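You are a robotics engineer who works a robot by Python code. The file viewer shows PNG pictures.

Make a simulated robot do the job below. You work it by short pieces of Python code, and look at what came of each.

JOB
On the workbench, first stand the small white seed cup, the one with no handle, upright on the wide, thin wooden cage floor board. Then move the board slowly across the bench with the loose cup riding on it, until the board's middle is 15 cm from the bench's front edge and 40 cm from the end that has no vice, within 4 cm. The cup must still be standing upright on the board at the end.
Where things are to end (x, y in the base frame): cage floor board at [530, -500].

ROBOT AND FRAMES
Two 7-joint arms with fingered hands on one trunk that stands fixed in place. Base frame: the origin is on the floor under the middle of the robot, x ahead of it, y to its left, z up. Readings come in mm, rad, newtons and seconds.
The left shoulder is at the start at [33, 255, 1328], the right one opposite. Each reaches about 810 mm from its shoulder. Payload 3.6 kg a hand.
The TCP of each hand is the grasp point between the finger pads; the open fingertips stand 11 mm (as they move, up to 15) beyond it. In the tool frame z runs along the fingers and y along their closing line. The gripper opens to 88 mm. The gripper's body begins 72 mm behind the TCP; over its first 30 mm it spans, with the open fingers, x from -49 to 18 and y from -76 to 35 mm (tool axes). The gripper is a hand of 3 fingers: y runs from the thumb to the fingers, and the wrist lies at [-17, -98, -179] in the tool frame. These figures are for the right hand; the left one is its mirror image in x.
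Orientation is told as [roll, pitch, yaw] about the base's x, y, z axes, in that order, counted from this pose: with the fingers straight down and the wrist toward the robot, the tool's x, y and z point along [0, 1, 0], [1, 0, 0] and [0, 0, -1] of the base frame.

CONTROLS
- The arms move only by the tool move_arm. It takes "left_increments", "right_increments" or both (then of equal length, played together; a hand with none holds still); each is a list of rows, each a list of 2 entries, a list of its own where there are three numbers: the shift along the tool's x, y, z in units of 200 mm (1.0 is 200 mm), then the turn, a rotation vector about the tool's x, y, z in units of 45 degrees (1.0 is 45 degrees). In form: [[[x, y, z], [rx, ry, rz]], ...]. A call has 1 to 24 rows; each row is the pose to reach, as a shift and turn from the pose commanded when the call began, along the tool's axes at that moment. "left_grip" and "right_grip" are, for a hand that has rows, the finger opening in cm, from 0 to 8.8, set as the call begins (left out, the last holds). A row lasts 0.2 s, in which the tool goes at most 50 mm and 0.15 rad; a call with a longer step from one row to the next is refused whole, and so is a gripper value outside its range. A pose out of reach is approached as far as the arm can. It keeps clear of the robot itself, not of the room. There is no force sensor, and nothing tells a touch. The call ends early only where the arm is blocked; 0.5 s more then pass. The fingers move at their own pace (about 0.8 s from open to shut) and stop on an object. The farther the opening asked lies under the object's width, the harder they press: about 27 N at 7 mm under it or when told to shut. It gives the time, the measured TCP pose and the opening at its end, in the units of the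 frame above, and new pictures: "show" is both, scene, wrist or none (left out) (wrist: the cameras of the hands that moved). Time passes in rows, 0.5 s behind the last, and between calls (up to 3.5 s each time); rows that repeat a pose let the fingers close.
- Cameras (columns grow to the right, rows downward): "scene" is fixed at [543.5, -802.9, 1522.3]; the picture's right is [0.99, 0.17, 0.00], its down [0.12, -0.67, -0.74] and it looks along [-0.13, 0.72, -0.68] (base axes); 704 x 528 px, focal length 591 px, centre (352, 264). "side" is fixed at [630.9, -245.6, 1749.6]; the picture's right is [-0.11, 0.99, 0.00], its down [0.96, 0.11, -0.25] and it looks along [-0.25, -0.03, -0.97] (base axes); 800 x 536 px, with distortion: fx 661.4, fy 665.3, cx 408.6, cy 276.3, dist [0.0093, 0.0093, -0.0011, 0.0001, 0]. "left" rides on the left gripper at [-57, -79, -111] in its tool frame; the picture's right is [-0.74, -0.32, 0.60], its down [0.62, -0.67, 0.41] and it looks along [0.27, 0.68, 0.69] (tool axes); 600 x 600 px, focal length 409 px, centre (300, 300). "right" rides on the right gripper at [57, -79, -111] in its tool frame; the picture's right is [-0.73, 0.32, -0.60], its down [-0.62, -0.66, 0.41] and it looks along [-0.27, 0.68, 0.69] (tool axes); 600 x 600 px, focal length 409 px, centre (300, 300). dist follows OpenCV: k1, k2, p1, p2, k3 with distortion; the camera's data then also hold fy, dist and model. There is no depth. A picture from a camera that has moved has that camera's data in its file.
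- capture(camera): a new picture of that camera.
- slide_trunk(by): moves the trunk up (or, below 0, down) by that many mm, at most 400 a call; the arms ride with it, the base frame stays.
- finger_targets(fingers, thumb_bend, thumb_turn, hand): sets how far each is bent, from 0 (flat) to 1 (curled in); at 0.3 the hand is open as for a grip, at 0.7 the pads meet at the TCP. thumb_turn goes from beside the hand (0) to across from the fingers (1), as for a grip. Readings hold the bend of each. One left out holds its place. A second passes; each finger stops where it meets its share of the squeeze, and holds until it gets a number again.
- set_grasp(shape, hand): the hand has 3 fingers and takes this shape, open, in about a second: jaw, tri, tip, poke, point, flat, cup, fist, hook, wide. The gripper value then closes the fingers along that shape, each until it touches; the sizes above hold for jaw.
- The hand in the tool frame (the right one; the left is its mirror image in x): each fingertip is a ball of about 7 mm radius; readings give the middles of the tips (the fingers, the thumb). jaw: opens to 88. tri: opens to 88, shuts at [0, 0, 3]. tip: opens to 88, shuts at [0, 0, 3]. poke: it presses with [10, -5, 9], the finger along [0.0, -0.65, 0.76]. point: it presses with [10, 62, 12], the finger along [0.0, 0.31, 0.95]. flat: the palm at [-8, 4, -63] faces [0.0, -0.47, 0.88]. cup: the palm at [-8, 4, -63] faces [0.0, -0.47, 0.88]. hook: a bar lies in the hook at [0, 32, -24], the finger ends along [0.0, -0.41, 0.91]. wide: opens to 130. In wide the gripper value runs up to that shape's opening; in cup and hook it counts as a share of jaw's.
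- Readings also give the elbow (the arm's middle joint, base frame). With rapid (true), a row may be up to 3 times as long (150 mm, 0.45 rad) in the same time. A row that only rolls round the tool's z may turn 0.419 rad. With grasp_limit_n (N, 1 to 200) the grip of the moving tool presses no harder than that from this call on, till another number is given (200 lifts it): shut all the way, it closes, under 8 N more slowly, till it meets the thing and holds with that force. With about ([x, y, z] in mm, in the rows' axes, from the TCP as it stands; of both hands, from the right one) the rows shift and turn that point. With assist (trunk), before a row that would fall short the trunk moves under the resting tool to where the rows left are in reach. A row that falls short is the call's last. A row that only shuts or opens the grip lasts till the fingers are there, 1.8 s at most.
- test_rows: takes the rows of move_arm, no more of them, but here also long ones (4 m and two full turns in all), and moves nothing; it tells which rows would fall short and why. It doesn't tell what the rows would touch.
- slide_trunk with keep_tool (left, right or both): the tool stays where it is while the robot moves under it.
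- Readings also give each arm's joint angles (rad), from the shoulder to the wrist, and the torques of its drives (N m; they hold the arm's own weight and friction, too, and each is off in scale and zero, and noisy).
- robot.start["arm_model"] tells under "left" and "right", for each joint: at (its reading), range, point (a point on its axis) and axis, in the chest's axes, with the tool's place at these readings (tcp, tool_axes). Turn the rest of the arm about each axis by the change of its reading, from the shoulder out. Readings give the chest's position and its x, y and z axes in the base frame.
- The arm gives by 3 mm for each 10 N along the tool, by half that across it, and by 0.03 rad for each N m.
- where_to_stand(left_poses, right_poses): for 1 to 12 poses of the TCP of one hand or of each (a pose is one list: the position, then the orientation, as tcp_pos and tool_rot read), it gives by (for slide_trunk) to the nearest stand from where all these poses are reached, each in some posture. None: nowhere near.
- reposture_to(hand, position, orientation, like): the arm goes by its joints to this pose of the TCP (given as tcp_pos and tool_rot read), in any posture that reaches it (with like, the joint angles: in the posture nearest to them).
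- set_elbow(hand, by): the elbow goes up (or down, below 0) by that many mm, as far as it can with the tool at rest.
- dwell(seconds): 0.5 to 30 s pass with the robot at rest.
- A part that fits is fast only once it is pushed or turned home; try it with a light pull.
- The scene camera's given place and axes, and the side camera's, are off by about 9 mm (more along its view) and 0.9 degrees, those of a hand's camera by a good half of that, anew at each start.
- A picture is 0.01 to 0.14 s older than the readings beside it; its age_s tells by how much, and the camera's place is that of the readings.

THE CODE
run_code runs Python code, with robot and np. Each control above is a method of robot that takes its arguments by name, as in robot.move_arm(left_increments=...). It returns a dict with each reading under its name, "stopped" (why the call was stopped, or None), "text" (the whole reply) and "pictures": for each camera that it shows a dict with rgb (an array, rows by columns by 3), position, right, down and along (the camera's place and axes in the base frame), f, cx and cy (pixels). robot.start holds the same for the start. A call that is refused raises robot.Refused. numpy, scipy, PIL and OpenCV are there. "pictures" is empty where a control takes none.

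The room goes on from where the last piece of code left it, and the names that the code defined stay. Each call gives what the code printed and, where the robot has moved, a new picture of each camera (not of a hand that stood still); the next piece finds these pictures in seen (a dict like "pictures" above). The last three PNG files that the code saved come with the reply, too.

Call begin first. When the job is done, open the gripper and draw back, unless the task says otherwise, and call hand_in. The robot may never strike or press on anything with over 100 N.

Request:
begin()

```text
The code runs in /workdir/runs/start0.
time_s: 0.0
left_tcp_pos: [508.0, -26.9, 1185.6]
left_tool_rot: [0.001, 0.0, -0.001]
left_opening: 87.9
left_shape: jaw
left_bend: [0.3, 0.3, 0.97]
left_fingertips: [[-10.2, 50.7, 2.4], [9.7, 51.0, 3.2], [0.2, -51.2, 0.8]]
left_joint angles: [1.299, 0.052, -1.084, 1.602, 0.585, -1.834, 1.155]
left_joint torques: [16.71, -2.17, 3.97, 2.66, -0.28, 0.37, 0.18]
left_elbow: [335.0, 244.9, 1246.3]
right_tcp_pos: [327.3, -469.4, 1182.1]
right_tool_rot: [0.001, 0.002, 0.001]
right_opening: 87.6
right_shape: jaw
right_bend: [0.3, 0.3, 0.97]
right_fingertips: [[10.5, 51.2, 2.7], [-9.5, 51.4, 2.7], [0.3, -51.2, 0.6]]
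right_joint angles: [0.096, 2.56, -0.742, 2.285, 0.539, 0.068, 1.698]
right_joint torques: [2.9, 9.16, 2.43, -4.34, 0.1, 0.06, 0.02]
right_elbow: [40.5, -445.1, 1577.7]
trunk travel left (down, up): [-470.0, 288.0]
chest position: [15.4, -1.9, 1325.6]
chest axes: [[0.9994, 0.0, -0.0354], [0.0, 1.0, 0.0012], [0.0354, -0.0012, 0.9994]]
at 0 s; pictures: scene, right, left, side
```

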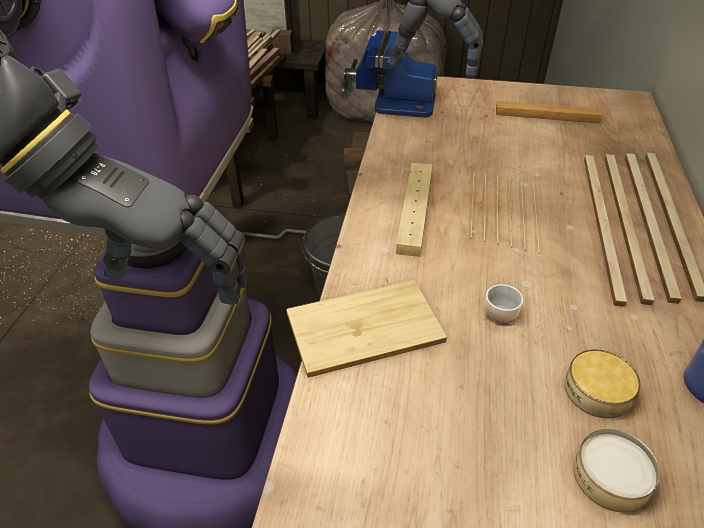

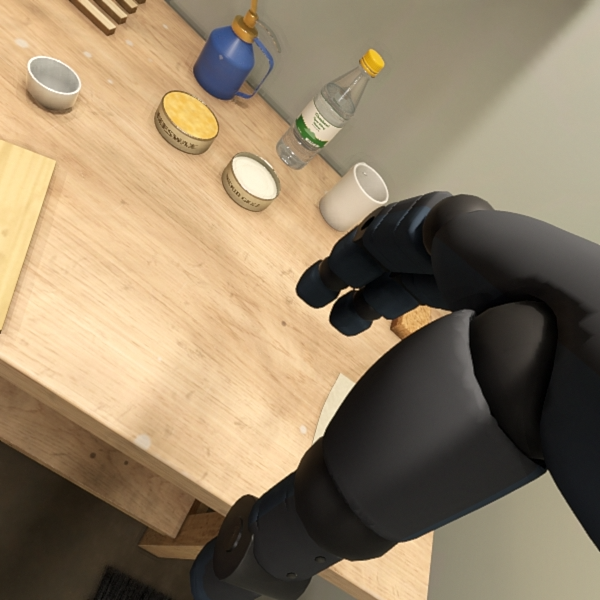

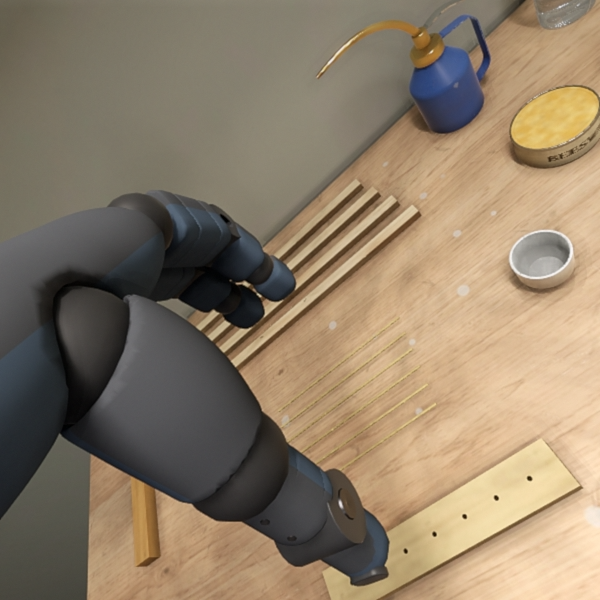

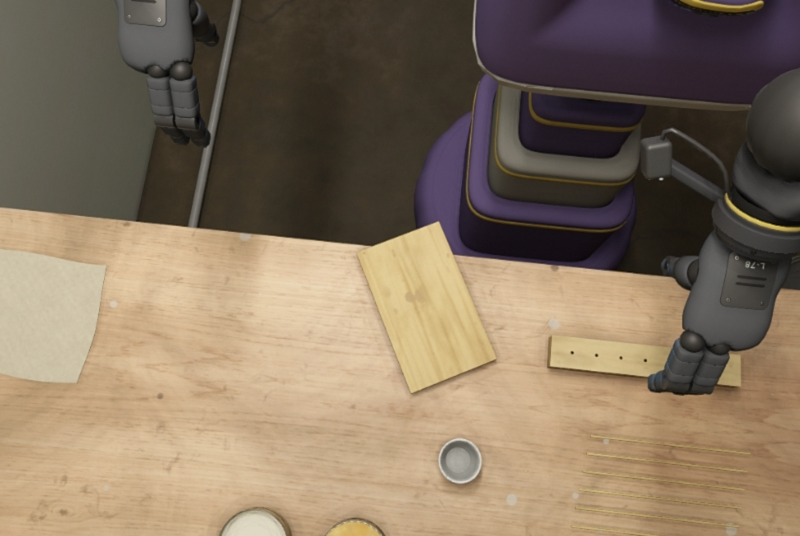

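```python
import cv2, json
from PIL import Image
print(robot.start.keys())
P0=robot.start['pictures']
for k,v in P0.items():
    print(k,{a:(b if a!='rgb' else b.shape) for a,b in v.items()})
print(robot.start['arm_model'])
def crop(pic,x0,y0,x1,y1,s,name,grid=20):
    im=pic['rgb'][y0:y1,x0:x1]
    im=cv2.resize(im,None,fx=s,fy=s,interpolation=cv2.INTER_CUBIC).copy()
    for x in range((x0//grid+1)*grid,x1,grid):
        X=int((x-x0+0.5)*s); cv2.line(im,(X,0),(X,8),(255,0,0),1); cv2.putText(im,str(x),(X-12,20),cv2.FONT_HERSHEY_SIMPLEX,0.35,(255,0,0),1)
    for y in range((y0//grid+1)*grid,y1,grid):
        Y=int((y-y0+0.5)*s); cv2.line(im,(0,Y),(8,Y),(255,0,0),1); cv2.putText(im,str(y),(10,Y+4),cv2.FONT_HERSHEY_SIMPLEX,0.35,(255,0,0),1)
    Image.fromarray(im).save(name)
crop(P0['scene'],270,250,550,400,4,'a.png')
crop(P0['side'],330,200,590,500,4,'b.png')
```

```text
dict_keys(['stopped', 'text', 'time_s', 'left_tcp_pos', 'left_tool_rot', 'left_opening', 'left_shape', 'left_bend', 'left_fingertips', 'left_joint angles', 'left_joint torques', 'left_elbow', 'right_tcp_pos', 'right_tool_rot', 'right_opening', 'right_shape', 'right_bend', 'right_fingertips', 'right_joint angles', 'right_joint torques', 'right_elbow', 'trunk travel left (down, up)', 'chest position', 'chest axes', 'pictures', 'arm_model'])
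scene {'position': array([ 543.5, -802.9, 1522.3]), 'right': array([0.9854, 0.1703, 0.    ]), 'down': array([ 0.1154, -0.6677, -0.7355]), 'along': array([-0.1253,  0.7247, -0.6776]), 'f': 591.3, 'cx': 352.0, 'cy': 264.0, 'age_s': 0.091, 'rgb': (528, 704, 3)}
right {'position': array([ 249.3, -411.1, 1294.6]), 'right': array([ 0.3184, -0.7347,  0.5991]), 'down': array([-0.6665, -0.6228, -0.4097]), 'along': array([ 0.6741, -0.2688, -0.6879]), 'f': 408.6, 'cx': 300.0, 'cy': 300.0, 'age_s': 0.075, 'rgb': (600, 600, 3)}
left {'position': array([ 430.2,  -84.9, 1295.6]), 'right': array([-0.3203, -0.733 , -0.6001]), 'down': array([-0.6654,  0.625 , -0.4082]), 'along': array([ 0.6743,  0.2686, -0.6879]), 'f': 408.6, 'cx': 300.0, 'cy': 300.0, 'age_s': 0.086, 'rgb': (600, 600, 3)}
side {'position': array([ 630.9, -245.6, 1749.6]), 'right': array([-0.1096,  0.994 ,  0.    ]), 'down': array([ 0.9633,  0.1063, -0.2465]), 'along': array([-0.2451, -0.027 , -0.9691]), 'f': 661.4, 'cx': 408.6, 'cy': 276.3, 'fy': 665.3, 'dist': array([ 0.0093,  0.0093, -0.0011,  0.0001,  0.    ]), 'model': 'radial', 'age_s': 0.096, 'rgb': (536, 800, 3)}
{'left': {'at': [1.29922, 0.05236, -1.08385, 1.60239, 0.58416, -1.83364, 1.15611], 'range': [[-1.15192, 2.96706], [-0.40143, 2.56563], [-2.56563, 2.56563], [0.03491, 2.51327], [-2.86234, 2.86234], [-2.00713, 2.00713], [-3.00197, 3.00197]], 'point': [[16.9, 188.2, 0.5], [16.9, 256.2, 0.5], [107.0, 261.1, -24.4], [322.1, 246.7, -69.6], [363.1, 166.0, -35.7], [390.3, -7.0, 52.1], [425.0, -7.0, 9.4]], 'axis': [[0.0, -1.0, 0.0012], [0.266, 0.0011, 0.964], [-0.9626, -0.0519, 0.2657], [-0.2115, -0.4683, -0.8579], [-0.1386, 0.8832, -0.448], [-0.71, -0.404, -0.5768], [-0.6307, 0.0004, 0.776]], 'slides': [False, False, False, False, False, False, False], 'tcp': [494.6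, -23.9, -123.2], 'tool_axes': [[-0.0006, 1.0, -0.0011], [0.9993, 0.0006, 0.0366], [0.0366, -0.001, -0.9993]]}, 'right': {'at': [0.09582, 2.56127, -0.74176, 2.28394, 0.53948, 0.06877, 1.69751], 'range': [[-1.15192, 2.96706], [-0.40143, 2.56563], [-2.56563, 2.56563], [0.03491, 2.51327], [-2.86234, 2.86234], [-2.00713, 2.00713], [-3.00197, 3.00197]], 'point': [[16.9, -185.0, 1.0], [16.8, -253.0, 1.1], [9.2, -304.3, 79.0], [13.7, -440.3, 252.3], [85.2, -469.5, 194.2], [209.8, -483.2, 43.7], [244.5, -483.2, 1.0]], 'axis': [[0.0, -1.0, 0.0012], [-0.9952, -0.0001, -0.098], [-0.082, -0.5474, 0.8329], [0.6327, 0.6171, 0.4678], [0.636, -0.0695, -0.7685], [0.7698, 0.1268, 0.6256], [0.6308, -0.0012, -0.7759]], 'slides': [False, False, False, False, False, False, False], 'tcp': [314.1, -466.7, -131.6], 'tool_axes': [[0.0004, 1.0, -0.0013], [0.9993, -0.0003, 0.0368], [0.0368, -0.0013, -0.9993]]}}
at 0 s; pictures: a.png, b.png
```

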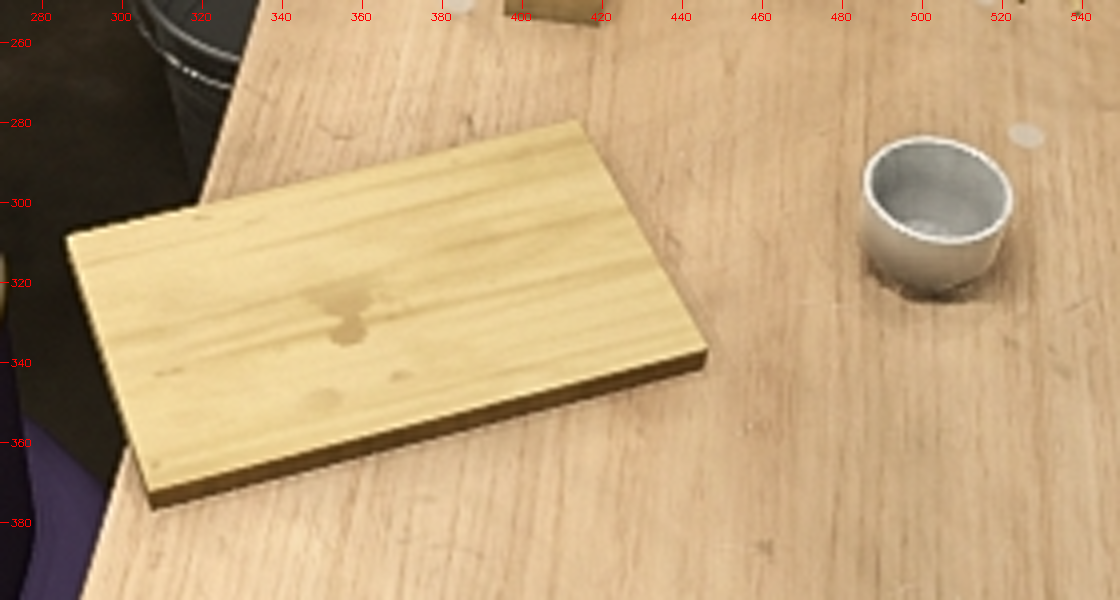

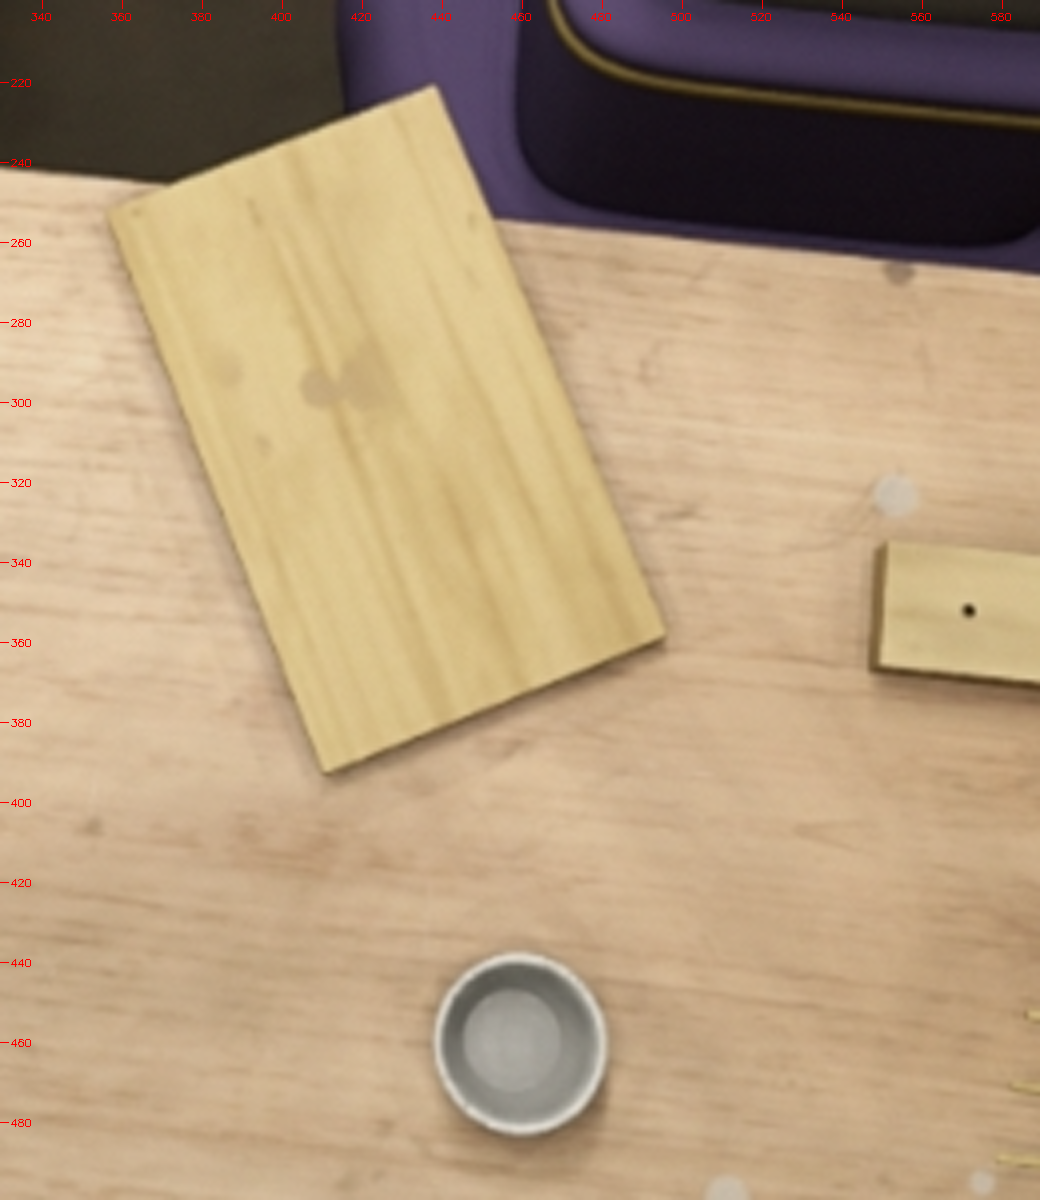

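```python
def ray(pic,u,v):
    fx=pic['f']; fy=pic.get('fy',fx)
    x=(u-pic['cx'])/fx; y=(v-pic['cy'])/fy
    if 'dist' in pic:
        K=np.array([[fx,0,pic['cx']],[0,fy,pic['cy']],[0,0,1]])
        x,y=cv2.undistortPoints(np.array([[[u,v]]],float),K,np.array(pic['dist']))[0,0]
    d=np.array(pic['along'])+x*np.array(pic['right'])+y*np.array(pic['down'])
    return np.array(pic['position'],float), d/np.linalg.norm(d)
def proj(pic,p):
    d=np.array(p,float)-pic['position']
    z=d@pic['along']; x=d@pic['right']/z; y=d@pic['down']/z
    if 'dist' in pic:
        k1,k2,p1,p2,k3=pic['dist']; r2=x*x+y*y; s=1+k1*r2+k2*r2*r2+k3*r2**3
        x,y=x*s+2*p1*x*y+p2*(r2+2*x*x), y*s+p1*(r2+2*y*y)+2*p2*x*y
    return np.array([pic['cx']+pic['f']*x, pic['cy']+pic.get('fy',pic['f'])*y])
def tri(obs):
    A=np.zeros((3,3));b=np.zeros(3);rs=[ray(*o) for o in obs]
    for o,d in rs:
        M=np.eye(3)-np.outer(d,d);A+=M;b+=M@o
    p=np.linalg.solve(A,b)
    return p,[round(float(np.linalg.norm(np.cross(p-o,d))),1) for o,d in rs]
def onz(pic,u,v,z):
    o,d=ray(pic,u,v); return o+d*(z-o[2])/d[2]
np.set_printoptions(precision=1,suppress=True)
S=P0['scene'];D=P0['side']
pairs={'A':((286.3,308.3),(438.5,220.5)),'B':((413.7,279.5),(495.5,358.3)),'C':((446,336.3),(410.8,392.7)),'D':((307,372.3),(356.3,252.7)),'rim':((504,296.5),(459.5,460.3)),'spot':((526,283),(511.5,499)),'spot2':((384.5,250.5),(553.5,323))}
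for k,(a,b) in pairs.items(): print(k,*tri([(S,*a),(D,*b)]))
crop(P0['right'],0,0,300,350,3,'a.png')
crop(P0['left'],400,180,600,560,3,'b.png')
```

```text
A [ 341.1 -237.8  894. ] [8.1, 8.1]
B [ 518.2 -146.7  893.7] [7.8, 7.8]
C [ 573.3 -251.1  892.2] [7.6, 7.6]
D [ 396.9 -343.6  892. ] [7.4, 7.4]
rim [ 649.1 -183.7  916.1] [8.0, 8.0]
spot [ 689.  -112.5  881. ] [8.6, 8.6]
spot2 [462.8 -72.4 880.8] [9.2, 9.2]
at 0 s; pictures: a.png, b.png
```

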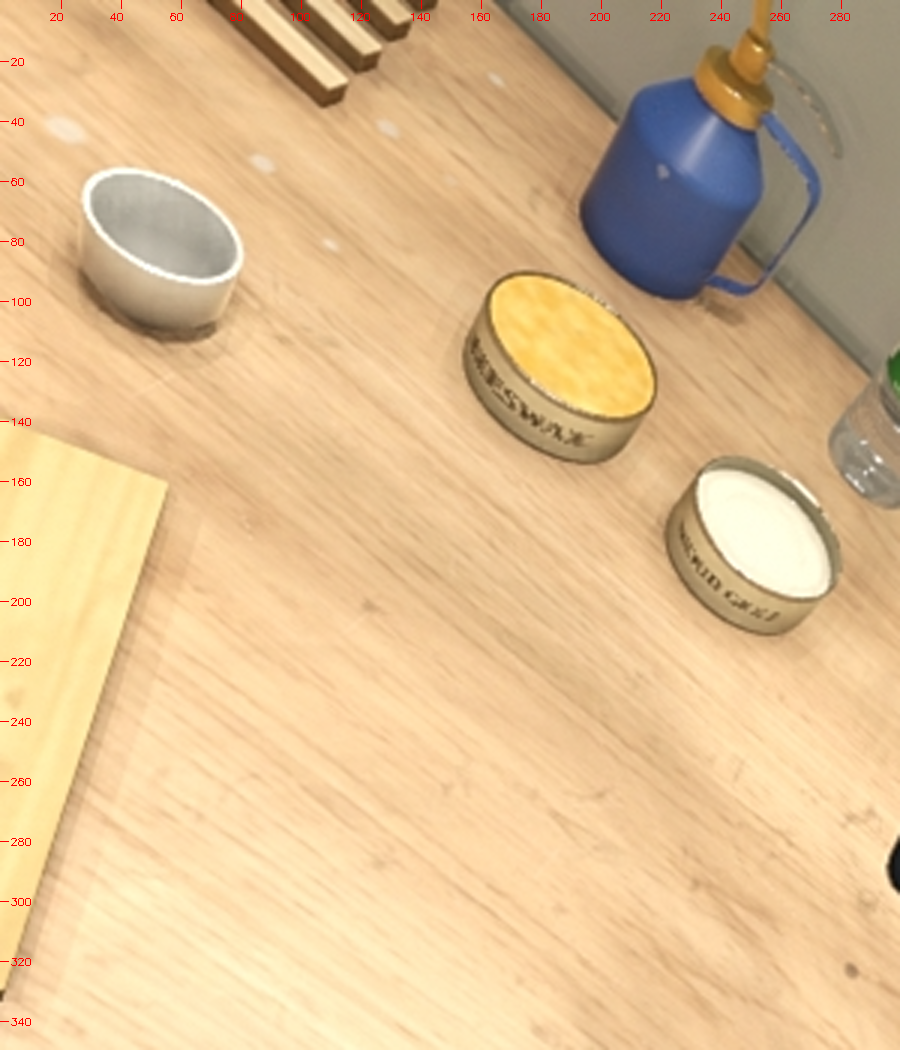

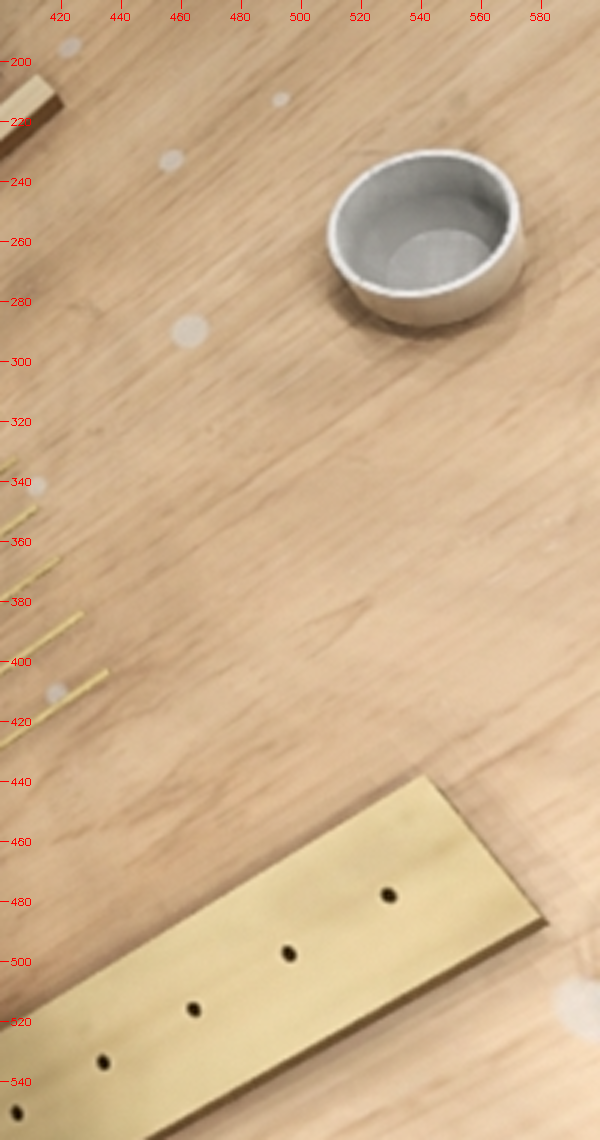

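```python
from scipy.spatial.transform import Rotation as Rot
R0=np.array([[0,1,0],[1,0,0],[0,0,-1]],float).T
def Rof(rpy): return Rot.from_euler('xyz',rpy).as_matrix()@R0
last=dict(robot.start)
def upd(r):
    global last
    for k,v in r.items():
        if k not in('pictures',): last[k]=v
    return r
def pose(h): return np.array(last[h+'_tcp_pos'],float), Rof(last[h+'_tool_rot'])
def mkrows(h,p,rpy,step=30,astep=0.1,n=None,ease=True):
    p0,Ra=pose(h)
    Rb=Ra if rpy is None else Rof(rpy)
    d=Ra.T@(np.array(p,float)-p0); rv=Rot.from_matrix(Ra.T@Rb).as_rotvec()
    if n is None: n=int(max(2,np.ceil(max(np.linalg.norm(d)/step,np.linalg.norm(rv)/astep)*(1.3 if ease else 1))))
    n=min(n,24)
    t=np.arange(1,n+1)/n
    if ease: t=0.5*t+0.5*(0.5-0.5*np.cos(np.pi*t))
    return [[list(map(float,d*s/200)),list(map(float,rv*s/(np.pi/4)))] for s in t]
def rep(h):
    print(h,np.array(last[h+'_tcp_pos']),np.round(last[h+'_tool_rot'],3).tolist(),'open',last[h+'_opening'],'elbow',last[h+'_elbow'],'stopped',last.get('stopped'),'t',last['time_s'])
def go(h,p,rpy=None,grip=None,step=30,astep=0.1,n=None,show='none',**kw):
    rows=mkrows(h,p,rpy,step,astep,n)
    a={h+'_increments':rows,'show':show}
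    if grip is not None: a[h+'_grip']=grip
    r=upd(robot.move_arm(**a,**kw)); rep(h); return r
views=[]
def snap(cam='right'):
    r=robot.capture(camera=cam); 
    if 'right_tcp_pos' in r: upd(r)
    pic=r['pictures'][cam]; pic['cam']=cam; views.append(pic); return pic
print(robot.test_rows(left_increments=mkrows('left',[450,180,1190],[0,0,0]))['text'])
print(robot.test_rows(right_increments=mkrows('right',[330,-250,1130],[0,0,0.3]))['text'])
```

```text
every row is in reach
left fingertips at the last pose, as now bent (base frame): [[500.0, 171.0, 1187.0], [500.0, 191.0, 1187.0], [398.0, 181.0, 1189.0]]
right hand would fall short: row 6, 7, 8, 9, 10 (row 6: joint 4 at its end (1 is at the shoulder); short by 29.0 mm and 0.035 rad; the last pose is in reach with the trunk moved by 100.0 mm; with assist the robot looks for a place from which the rows are in reach)
right fingertips at the last pose, as now bent (base frame): [[376.0, -224.0, 1128.0], [381.0, -244.0, 1129.0], [281.0, -264.0, 1130.0]]
at 0 s; pictures: scene, side
```

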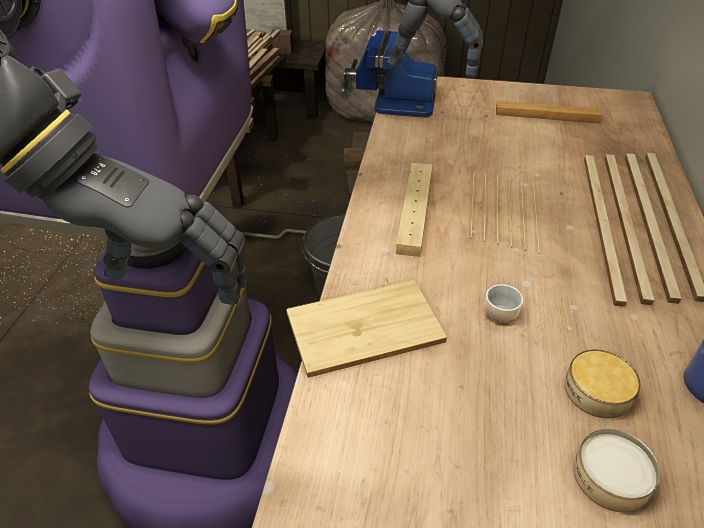

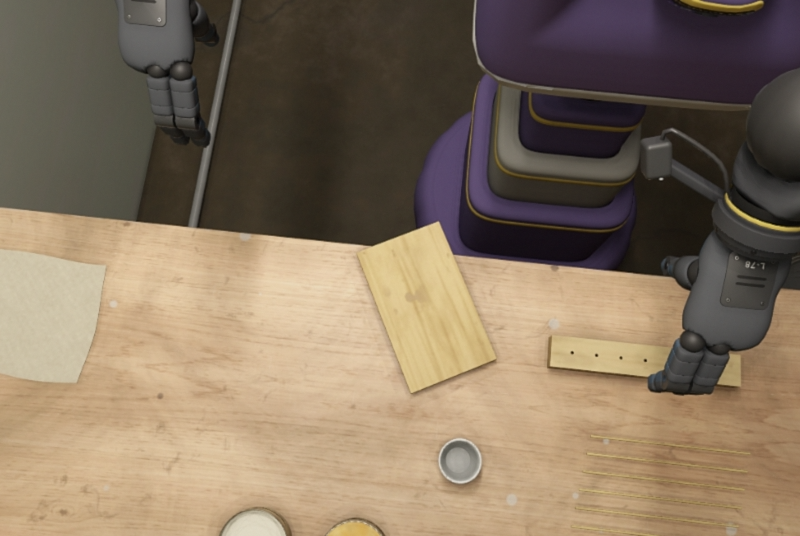

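```python
go('left',[480,170,1190],[0,0,0])
print(robot.test_rows(right_increments=mkrows('right',[420,-330,1090],[0,0,0.2]))['text'])
go('right',[420,-330,1090],[0,0,0.2])
v1=snap()
```

```text
left [ 479.4  173.2 1191.3] [0.001, 0.0, -0.001] open 87.9 elbow [279.8, 434.2, 1254.3] stopped None t 2.9
every row is in reach
right fingertips at the last pose, as now bent (base frame): [[468.0, -309.0, 1088.0], [472.0, -329.0, 1088.0], [370.0, -339.0, 1090.0]]
right [ 421.4 -328.9 1090.6] [-0.001, 0.001, 0.197] open 87.6 elbow [177.1, -477.8, 1493.9] stopped None t 5.9
at 6 s; pictures: scene, right, left, side
```

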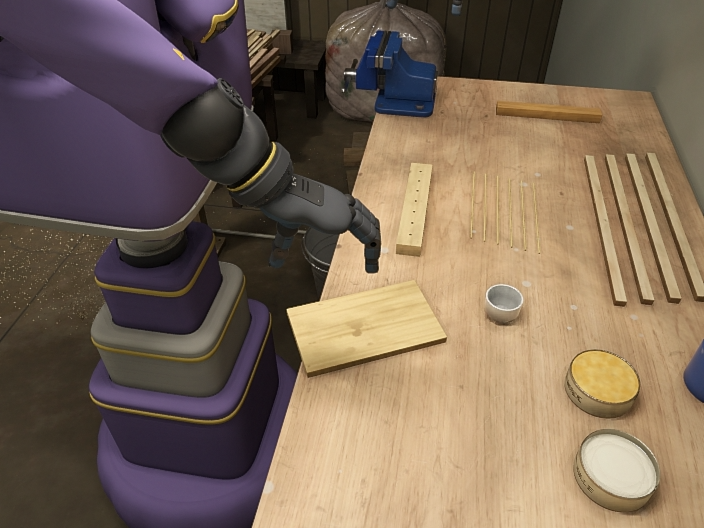

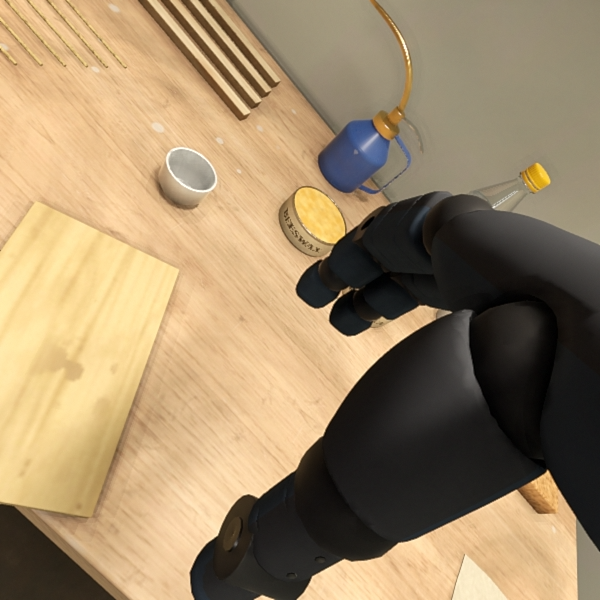

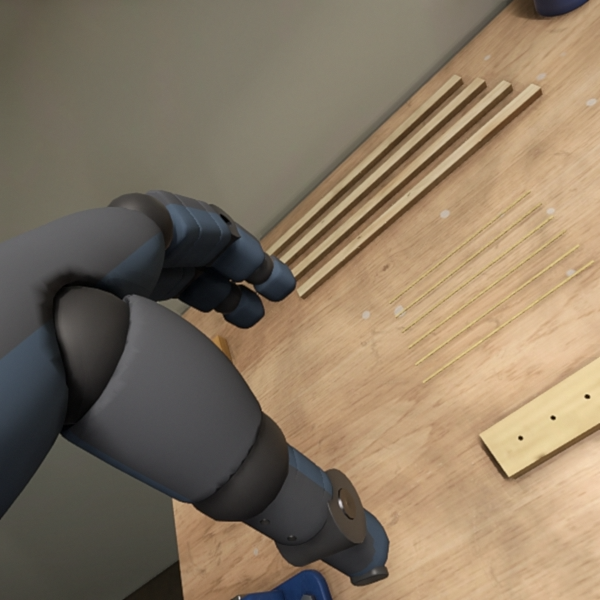

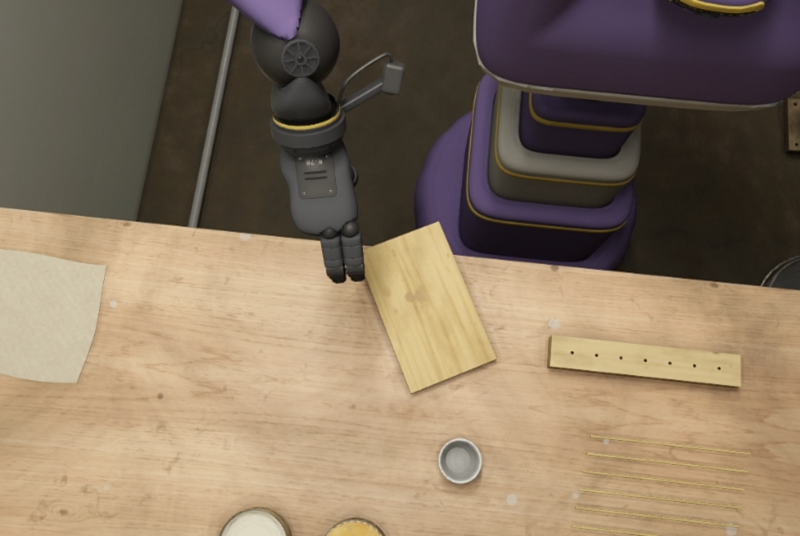

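```python
sc1=seen['scene']; sd1=seen['side']; lf1=seen['left']
go('right',[450,-190,1040],[0,0,0.0]); v2=snap()
go('right',[560,-330,1030],[0,0,0.9]); v3=snap()
go('right',[600,-190,1020],[0,0,0.1]); v4=snap()
for n,v in (('a',v2),('b',v3),('c',v1)): crop(v,0,0,420,600,2,n+'.png',grid=40)
```

```text
right [ 447.6 -190.1 1041.6] [0.003, -0.002, 0.003] open 87.6 elbow [289.9, -414.6, 1417.4] stopped None t 7.7
right [ 558.3 -331.3 1030.7] [-0.002, 0.001, 0.898] open 87.6 elbow [287.9, -423.9, 1401.6] stopped None t 10.5
right [ 567.7 -304.5 1030.5] [-0.004, 0.0, 0.755] open 87.6 elbow [286.6, -420.9, 1401.8] stopped None t 11.5
at 11 s; pictures: scene, right, side, a.png, b.png, c.png
```

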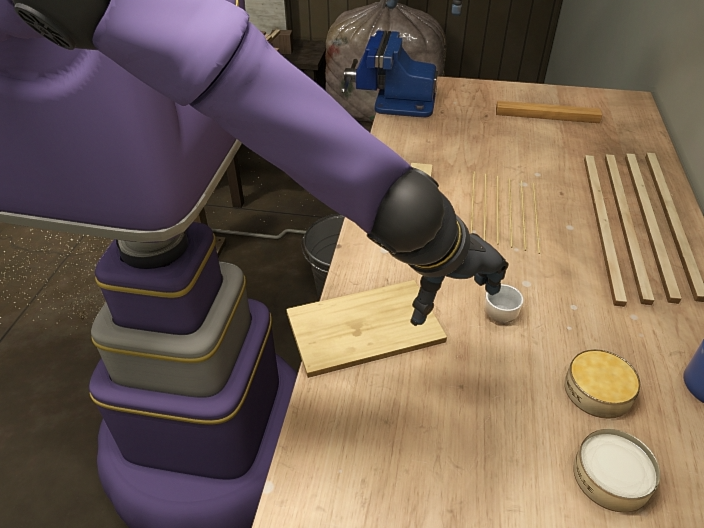

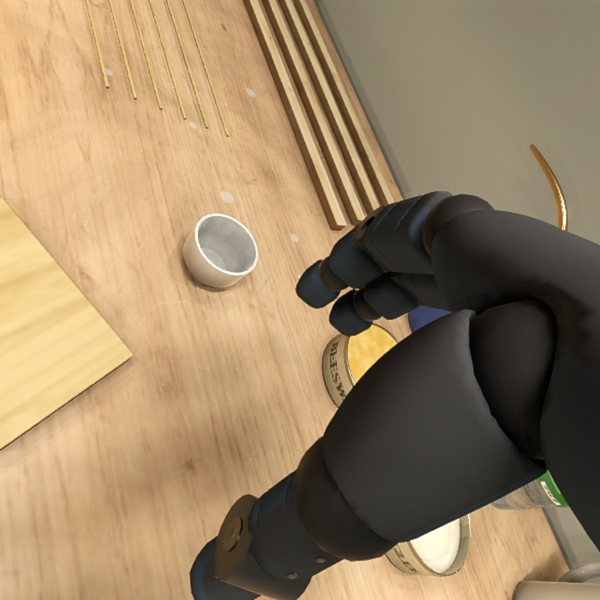

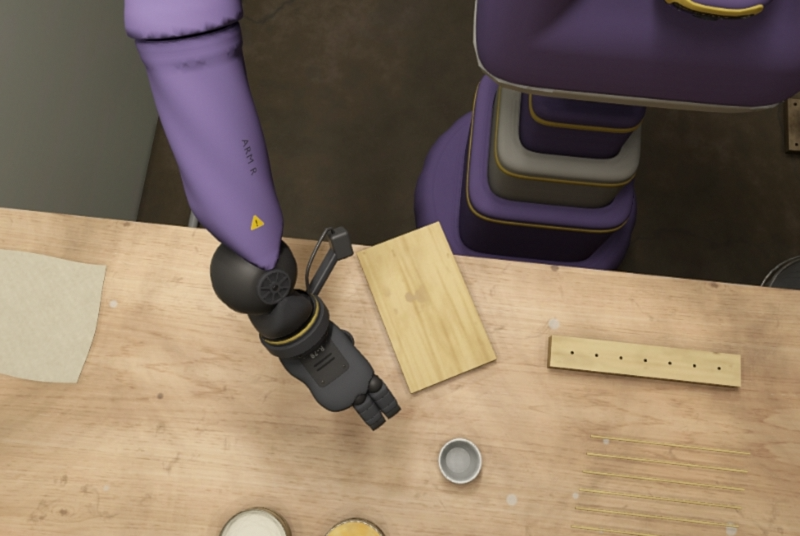

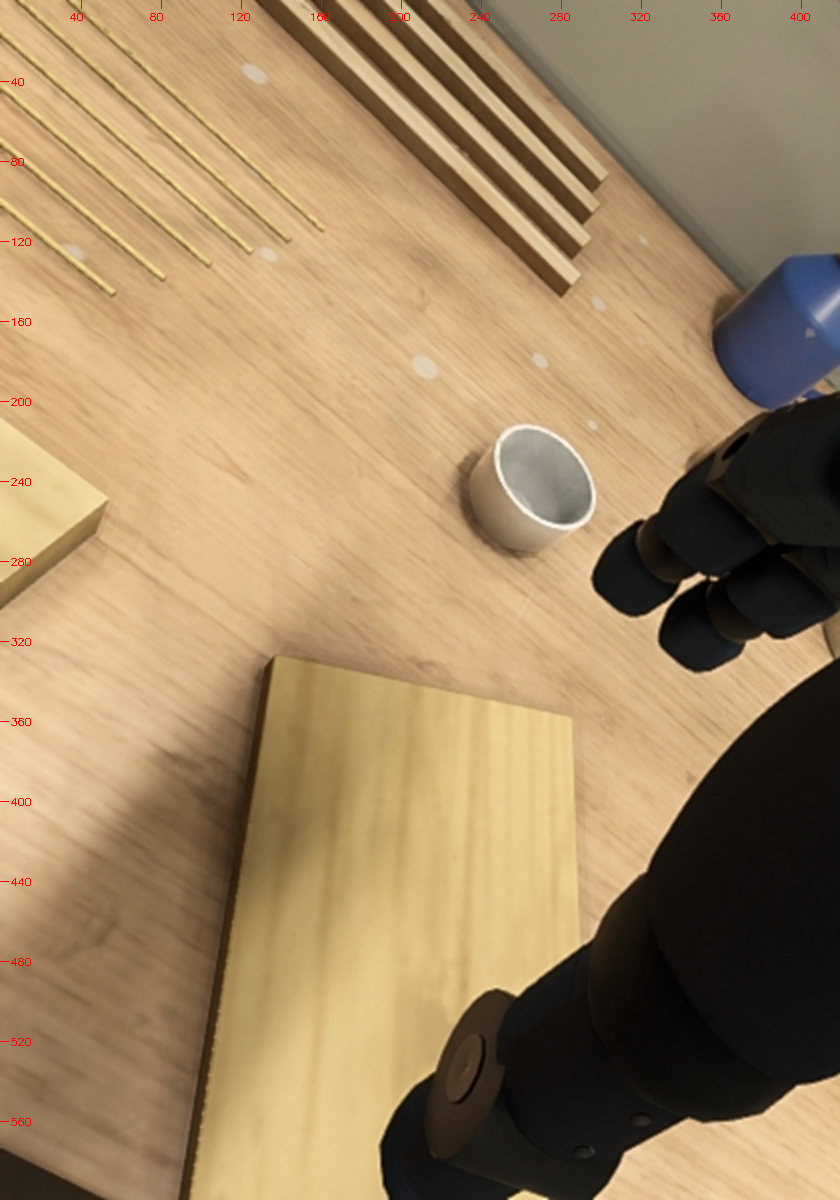

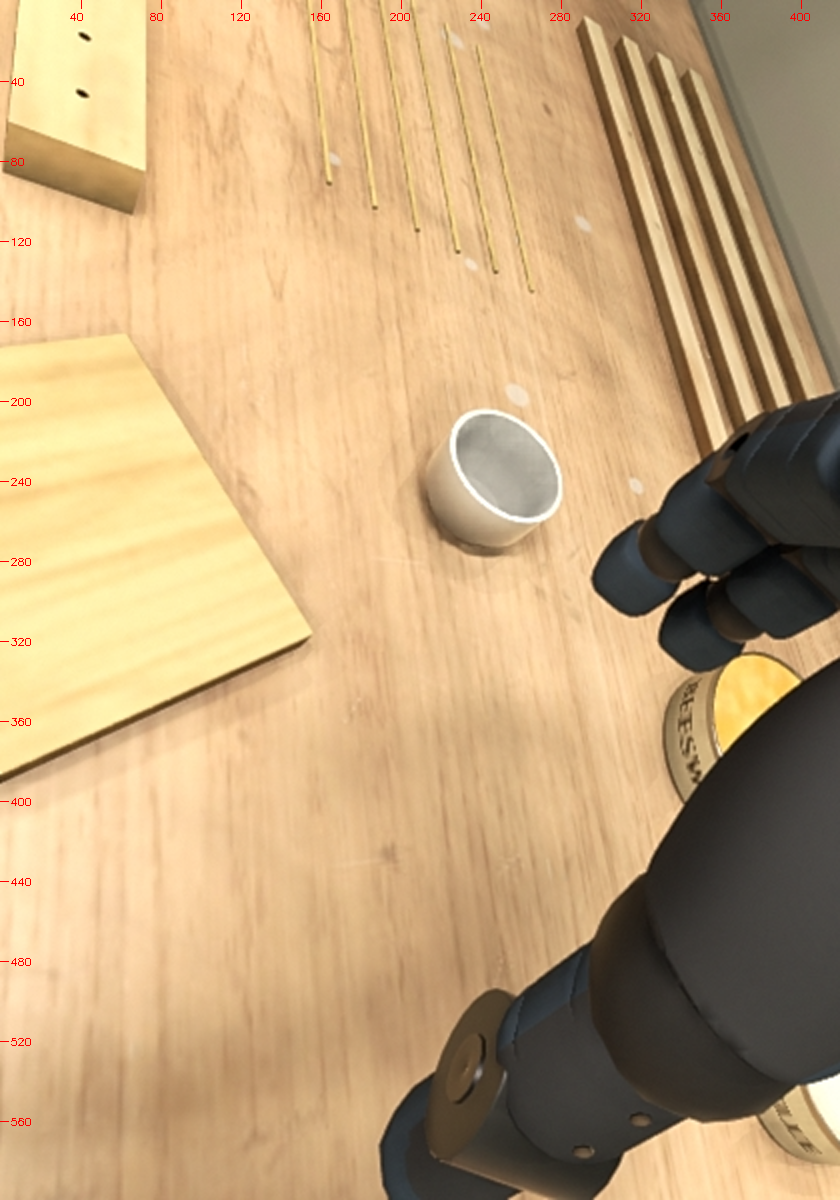

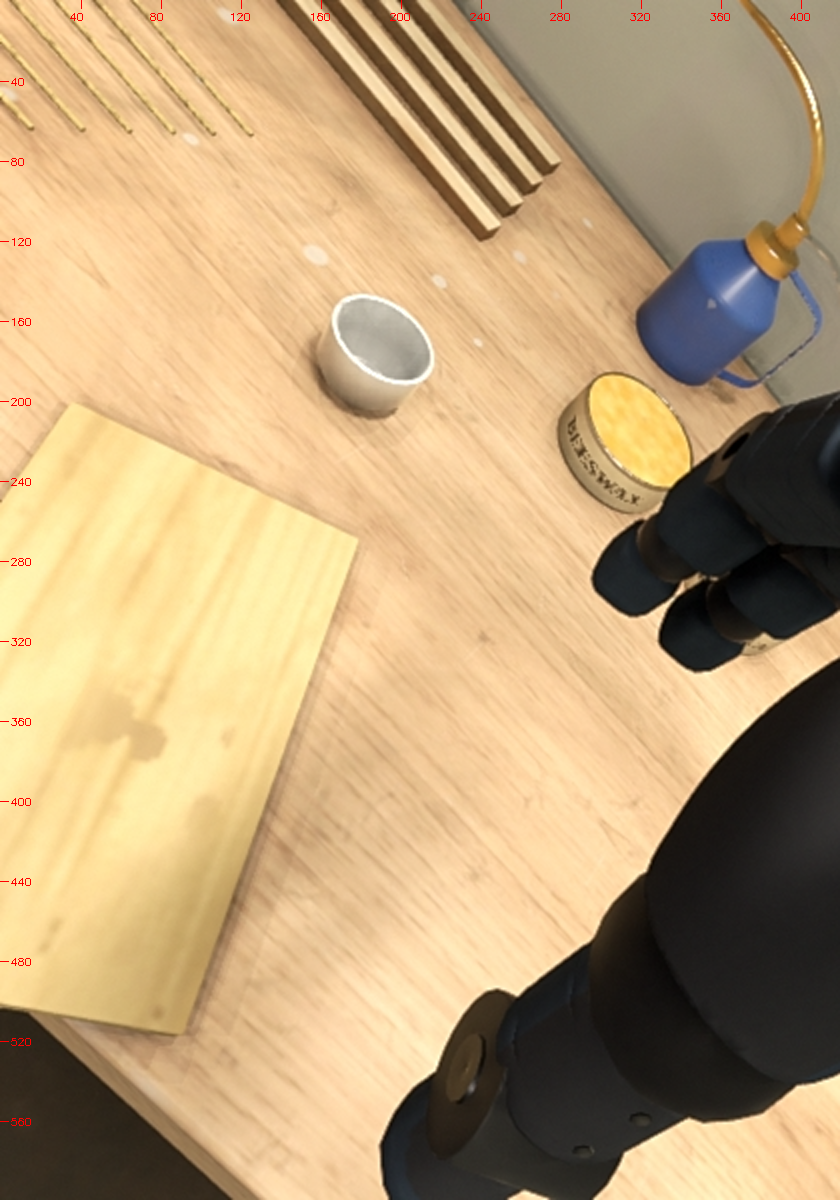

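```python
print(last['text']); print(last['right_joint angles'])
print(robot.test_rows(right_increments=mkrows('right',[600,-190,1020],[0,0,0.1]))['text'])
from scipy.optimize import least_squares
cams={'S':(S,'S'),'D':(D,'D'),'r0':(P0['right'],'R'),'l0':(P0['left'],'L'),'v1':(v1,'R'),'v2':(v2,'R'),'v3':(v3,'R'),'v4':(v4,'R')}
h=lambda x,y:(x/2-0.25,y/2-0.25)
obs={
'A':{'S':(286.3,308.3),'D':(438.5,220.5)},
'B':{'S':(413.7,279.5),'D':(495.5,358.3),'v1':h(71,403),'v2':h(275,655),'v3':h(127,334)},
'C':{'S':(446,336.3),'D':(410.8,392.7),'r0':(55.3,160.3),'v1':h(359,540),'v2':h(572,717),'v3':h(311,634),'v4':(132,354.5)},
'Dc':{'S':(307,372.3),'D':(356.3,252.7),'v1':h(183,1034)},
'rim':{'S':(504,296.5),'D':(459.5,460.3),'r0':(53.5,75),'l0':(541,254),'v1':h(382,339.5),'v2':h(545,477),'v3':h(506,466),'v4':(226.5,244.5)},
's1':{'S':(526,283),'D':(511.5,499),'r0':(21.3,42.5),'l0':(462.7,289.7),'v1':h(316,255),'v2':h(425,367),'v3':h(517,395),'v4':(226.5,197)},
's2':{'S':(384.5,250.5),'D':(553.5,323)},
's3':{'S':(573,308),'l0':(456.7,233),'r0':(86.7,54),'v1':h(439,281),'v2':h(540,360),'v3':h(636,486),'v4':(294.5,238.5)},
's4':{'S':(571,327.5),'l0':(493,212.5),'r0':(109.5,81),'v1':h(478,342),'v2':h(592,425)},
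's5':{'S':(569.5,227.5),'v2':h(254,73),'v3':h(583,223),'v4':(250.5,92),'l0':(332.5,325.5)},
'h1':{'D':(571.7,352),'l0':(529.3,478),'v3':h(82,93),'S':(410.5,233.5)},
'e1':{'S':(269,487),'D':(245,236.5),'r0':(142.5,441.5)},
}
flat=['s1','s2','s3','s4','s5','e1']
def adj(pic,x):
    M=np.array([pic['right'],pic['down'],pic['along']]).T
    q=dict(pic); q['position']=pic['position']+M@x[:3]
    M2=M@Rot.from_rotvec(x[3:6]).as_matrix()
    q['right'],q['down'],q['along']=M2.T
    return q
def bundle():
    names=list(obs); G=['S','D','R','L']; cn=list(cams)
    X0=np.array([tri([(cams[c][0],*uv) for c,uv in obs[n].items()])[0] for n in names])
    def unpack(x):
        g={k:x[6*i:6*i+6] for i,k in enumerate(G)}
        e={k:x[24+6*i:30+6*i] for i,k in enumerate(cn)}
        o=24+6*len(cn)
        return g,e,x[o],x[o+1],x[o+2:].reshape(-1,3)
    def res(x):
        g,e,zt,zb,X=unpack(x); r=[]
        cc={k:adj(cams[k][0],g[cams[k][1]]+e[k]) for k in cn}
        for n,p in zip(names,X):
            for c,uv in obs[n].items(): r+=list((proj(cc[c],p)-np.array(uv)-0.5*0)/0.7)
            if n in flat: r.append((p[2]-zt)/0.3)
            if n in('A','B','C','Dc'): r.append((p[2]-zb)/0.3)
        for k in G:
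            s=1 if k in'SD' else 0.55
            r+=list(g[k][:3]/(6*s))+list(g[k][3:]/(0.01*s))
        for k in cn: r+=list(e[k][:3]/0.5)+list(e[k][3:]/0.002)
        return np.array(r)
    x0=np.r_[np.zeros(24+6*len(cn)),881,892,X0.ravel()]
    s=least_squares(res,x0,x_scale='jac')
    g,e,zt,zb,X=unpack(s.x)
    cov=np.linalg.inv(s.jac.T@s.jac); o=24+6*len(cn)
    print('cost',s.cost,'n',len(s.fun),'zt',zt,'+-',cov[o,o]**.5,'zb',zb)
    for k in G: print(k,g[k][:3],np.degrees(g[k][3:]))
    for n,p in zip(names,X): print(n,p)
    return g,zt,zb,dict(zip(names,X))
G,zt,zb,X=bundle()
for a,b in (('A','B'),('B','C'),('C','Dc'),('Dc','A')): d=X[b]-X[a]; print(a,b,np.linalg.norm(d),np.degrees(np.arctan2(d[1],d[0])))
```

```text
time_s: 11.5
left_tcp_pos: [479.2, 173.5, 1191.4]
left_tool_rot: [0.001, 0.0, -0.001]
left_opening: 87.9
left_shape: jaw
left_bend: [0.3, 0.3, 0.97]
left_fingertips: [[-10.2, 50.7, 2.4], [9.7, 51.0, 3.2], [0.2, -51.2, 0.8]]
left_joint angles: [1.258, 0.688, -0.988, 2.084, 0.867, -1.766, 1.096]
left_joint torques: [14.81, 0.15, 4.0, 1.31, -0.19, 0.43, 0.16]
left_elbow: [279.4, 432.8, 1253.3]
right_tcp_pos: [567.7, -304.5, 1030.5]
right_tool_rot: [-0.004, 0.0, 0.755]
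right_opening: 87.6
right_shape: jaw
right_bend: [0.3, 0.3, 0.97]
right_fingertips: [[10.5, 51.2, 2.7], [-9.5, 51.4, 2.7], [0.3, -51.2, 0.6]]
right_joint angles: [-1.141, 2.553, 0.365, 1.379, 0.148, 0.339, 1.766]
right_joint torques: [10.14, 2.29, 3.6, -4.62, 0.23, 0.07, -0.02]
right_elbow: [286.6, -420.9, 1401.8]
right hand out of reach, approached as far as the arm can: row 3 (row 3: joint 1, 2 at its end (1 is at the shoulder); short by 8.0 mm and 0.035 rad)
right joints allow a turn about the tool's z of: [0.175, 0.0]
trunk travel left (down, up): [-470.0, 288.0]
chest position: [16.7, 0.1, 1324.5]
chest axes: [[0.9993, 0.0, -0.0372], [0.0, 1.0, 0.0002], [0.0372, -0.0002, 0.9993]]
[-1.141, 2.553, 0.365, 1.379, 0.148, 0.339, 1.766]
right hand would fall short: row 2, 3, 4, 5, 6, 7, 8, 9 (row 2: joint 1, 2 at its end (1 is at the shoulder); short by 8.0 mm and 0.035 rad; another posture of the arm reaches the last pose; with assist the robot looks for a place from which the rows are in reach)
right fingertips at the last pose, as now bent (base frame): [[648.0, -176.0, 1015.0], [650.0, -196.0, 1015.0], [548.0, -196.0, 1017.0]]
cost 22.549327891408407 n 200 zt 878.909618282862 +- 3.087934381871988 zb 891.7513706795816
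S [-5.8 -5.4  5.1] [ 0.2 -0.4  0.2]
D [ 3.  -0.6 -2.4] [-0.2  0.3  0.2]
R [ 3.  -4.   6.7] [ 0.  -0.3 -0.3]
L [-0.6  0.8 -0.3] [0.2 0.1 0.3]
A [ 334.4 -227.9  891.8]
B [ 513.  -136.   891.7]
C [ 568.3 -242.3  891.9]
Dc [ 390.9 -334.9  891.7]
rim [ 644.  -174.1  914.1]
s1 [ 685.3 -102.9  879. ]
s2 [457.  -61.5 878.9]
s3 [ 752.5 -142.2  878.9]
s4 [ 743.1 -185.4  878.8]
s5 [764.1  51.1 878.9]
h1 [496.8 -41.5 902.9]
e1 [ 381.5 -491.1  878.9]
A B 200.86366237465674 27.24165182739828
B C 119.86330190463495 -62.51110866758219
C Dc 200.13880957074005 -152.4356744729078
Dc A 120.99559511442725 117.8313457018846
at 11 s; pictures: scene, side
```

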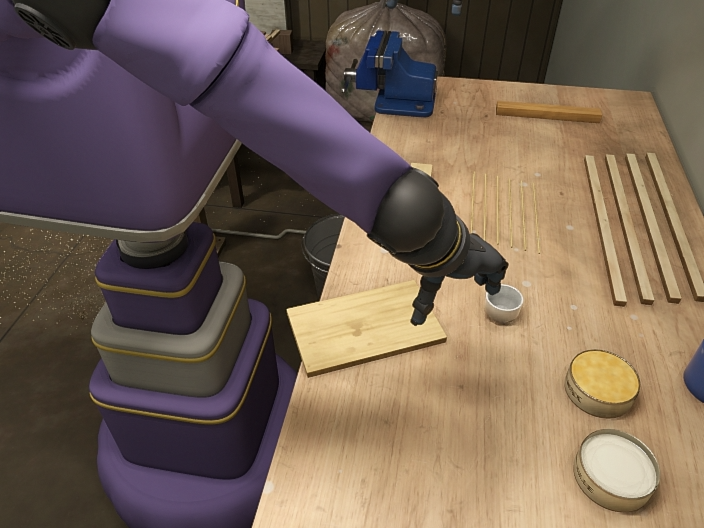

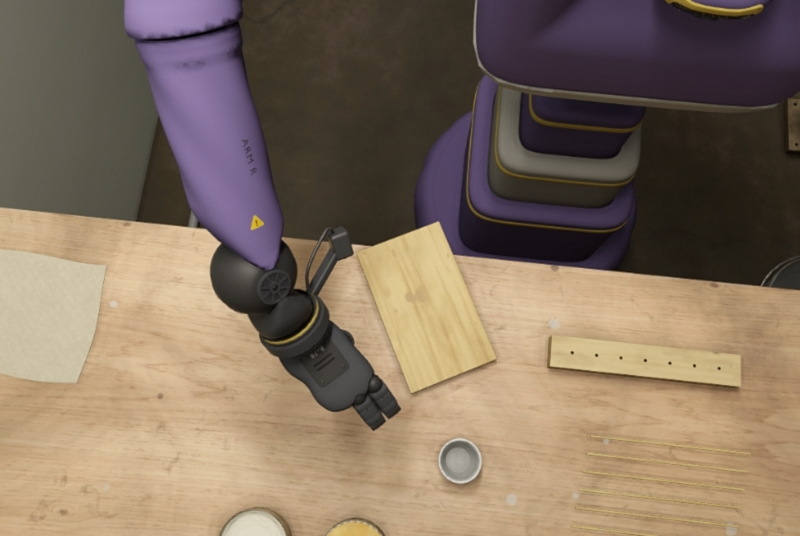

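```python
AM=robot.start['arm_model']
def fk(q,hnd='right',dz=0):
    m=AM[hnd]; Rr=np.eye(3); t=np.zeros(3); pts=[]
    for i in range(7):
        a=np.array(m['axis'][i]); a=a/np.linalg.norm(a); p=np.array(m['point'][i])
        pts.append(Rr@p+t)
        Ri=Rot.from_rotvec(a*(q[i]-m['at'][i])).as_matrix()
        t=Rr@(p-Ri@p)+t; Rr=Rr@Ri
    C=np.array(last['chest axes']).T; c=np.array(last['chest position'])+[0,0,dz]
    return C@(Rr@np.array(m['tcp'])+t)+c, C@Rr@np.array(m['tool_axes']).T, np.array([C@p+c for p in pts])
p,R_,pts=fk(last['right_joint angles']); print(p,pts[3])
rng=np.array(AM['right']['range'])
def ik(p,rpy,q0,dz=0,w=0.02):
    Rt=Rof(rpy); mid=rng.mean(1); half=(rng[:,1]-rng[:,0])/2
    def f(q):
        a,b,_=fk(q,dz=dz)
        return np.r_[(a-p)/10,Rot.from_matrix(Rt.T@b).as_rotvec()*30,w*10*((q-mid)/half)**3]
    s=least_squares(f,np.clip(q0,rng[:,0]+1e-3,rng[:,1]-1e-3),bounds=(rng[:,0],rng[:,1]))
    return s.x,np.linalg.norm(s.fun[:6]),np.min(np.minimum(s.x-rng[:,0],rng[:,1]-s.x))
rs=np.random.default_rng(0)
for tgt in (([644,-174,1000],[0,0,0.47]),([644,-174,900],[0,0,0.47]),([452,-235,915],[0,0,0.47]),([420,-170,890],[0,0,0.47]),([500,-440,890],[0,0,0.47])):
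    sol=[]
    for i in range(12):
        q,e,mg=ik(np.array(tgt[0]),tgt[1],rs.uniform(rng[:,0],rng[:,1]))
        if e<0.1 and not any(np.abs(q-s).max()<0.2 for s in sol):
            sol.append(q); print(tgt,np.round(q,2).tolist(),round(mg,2),fk(q)[2][3])
```

```text
[ 564.2 -303.1 1032.1] [ 288.9 -417.5 1402.1]
([644, -174, 1000], [0, 0, 0.47]) [1.74, 0.25, -2.57, 1.03, -0.7, 0.25, 3.0] 0.0 [ 340.5 -313.3 1343.2]
([644, -174, 1000], [0, 0, 0.47]) [1.68, -0.4, 2.36, 1.03, -1.29, -0.73, -1.46] 0.0 [ 329.5 -149.8 1326.2]
([644, -174, 1000], [0, 0, 0.47]) [0.91, 0.22, -0.52, 1.03, -2.5, 1.13, 2.97] 0.03 [ 286.5 -307.7 1148.2]
([644, -174, 1000], [0, 0, 0.47]) [1.41, 0.45, -1.73, 1.03, -1.72, 0.63, -2.94] 0.07 [ 320.4 -363.6 1264.3]
([644, -174, 1000], [0, 0, 0.47]) [1.12, 0.41, -1.09, 1.03, 1.02, -0.91, 0.06] 0.81 [ 301.6 -353.4 1197.4]
([644, -174, 900], [0, 0, 0.47]) [0.95, 0.2, -0.8, 0.68, -2.26, 0.76, 2.89] 0.12 [ 291.1 -295.  1151.4]
([644, -174, 900], [0, 0, 0.47]) [1.01, 0.25, -1.06, 0.68, 1.06, -0.69, -0.18] 0.64 [ 297.6 -306.1 1164.7]
([644, -174, 900], [0, 0, 0.47]) [1.32, 0.26, -2.05, 0.68, -1.2, 0.37, 3.0] 0.0 [ 325.7 -306.8 1225.1]
([644, -174, 900], [0, 0, 0.47]) [1.32, -0.32, 2.05, 0.68, 2.05, 0.68, 1.81] 0.08 [ 321.3 -177.9 1226. ]
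([452, -235, 915], [0, 0, 0.47]) [0.54, 0.88, -0.94, 1.83, 0.67, -0.86, 0.41] 0.68 [ 153.8 -477.7 1142.8]
([452, -235, 915], [0, 0, 0.47]) [0.13, 0.18, -0.02, 1.83, -2.7, 1.32, 2.75] 0.16 [  92.4 -307.7 1022.1]
([420, -170, 890], [0, 0, 0.47]) [0.47, 0.74, -0.99, 1.89, 0.43, -0.94, 0.57] 0.63 [ 152.1 -445.7 1108.2]
([420, -170, 890], [0, 0, 0.47]) [0.82, 0.83, -1.46, 1.89, -2.74, 0.82, -2.23] 0.12 [ 200.4 -463.9 1164.2]
([500, -440, 890], [0, 0, 0.47]) [1.1, 1.07, -1.7, 1.22, -1.12, 0.37, 2.44] 0.56 [ 185.  -512.8 1236.8]
([500, -440, 890], [0, 0, 0.47]) [1.57, 0.9, -2.57, 1.22, -2.75, -0.23, -1.8] 0.0 [ 238.3 -488.1 1293.8]
([500, -440, 890], [0, 0, 0.47]) [1.37, 0.01, 2.15, 1.22, 2.3, 1.2, 1.02] 0.41 [ 333.  -280.  1236.6]
([500, -440, 890], [0, 0, 0.47]) [0.41, 0.84, -0.42, 1.22, 1.28, -0.85, -0.63] 1.15 [ 138.8 -476.7 1132.4]
at 11 s; pictures: none, as the robot has not moved
```

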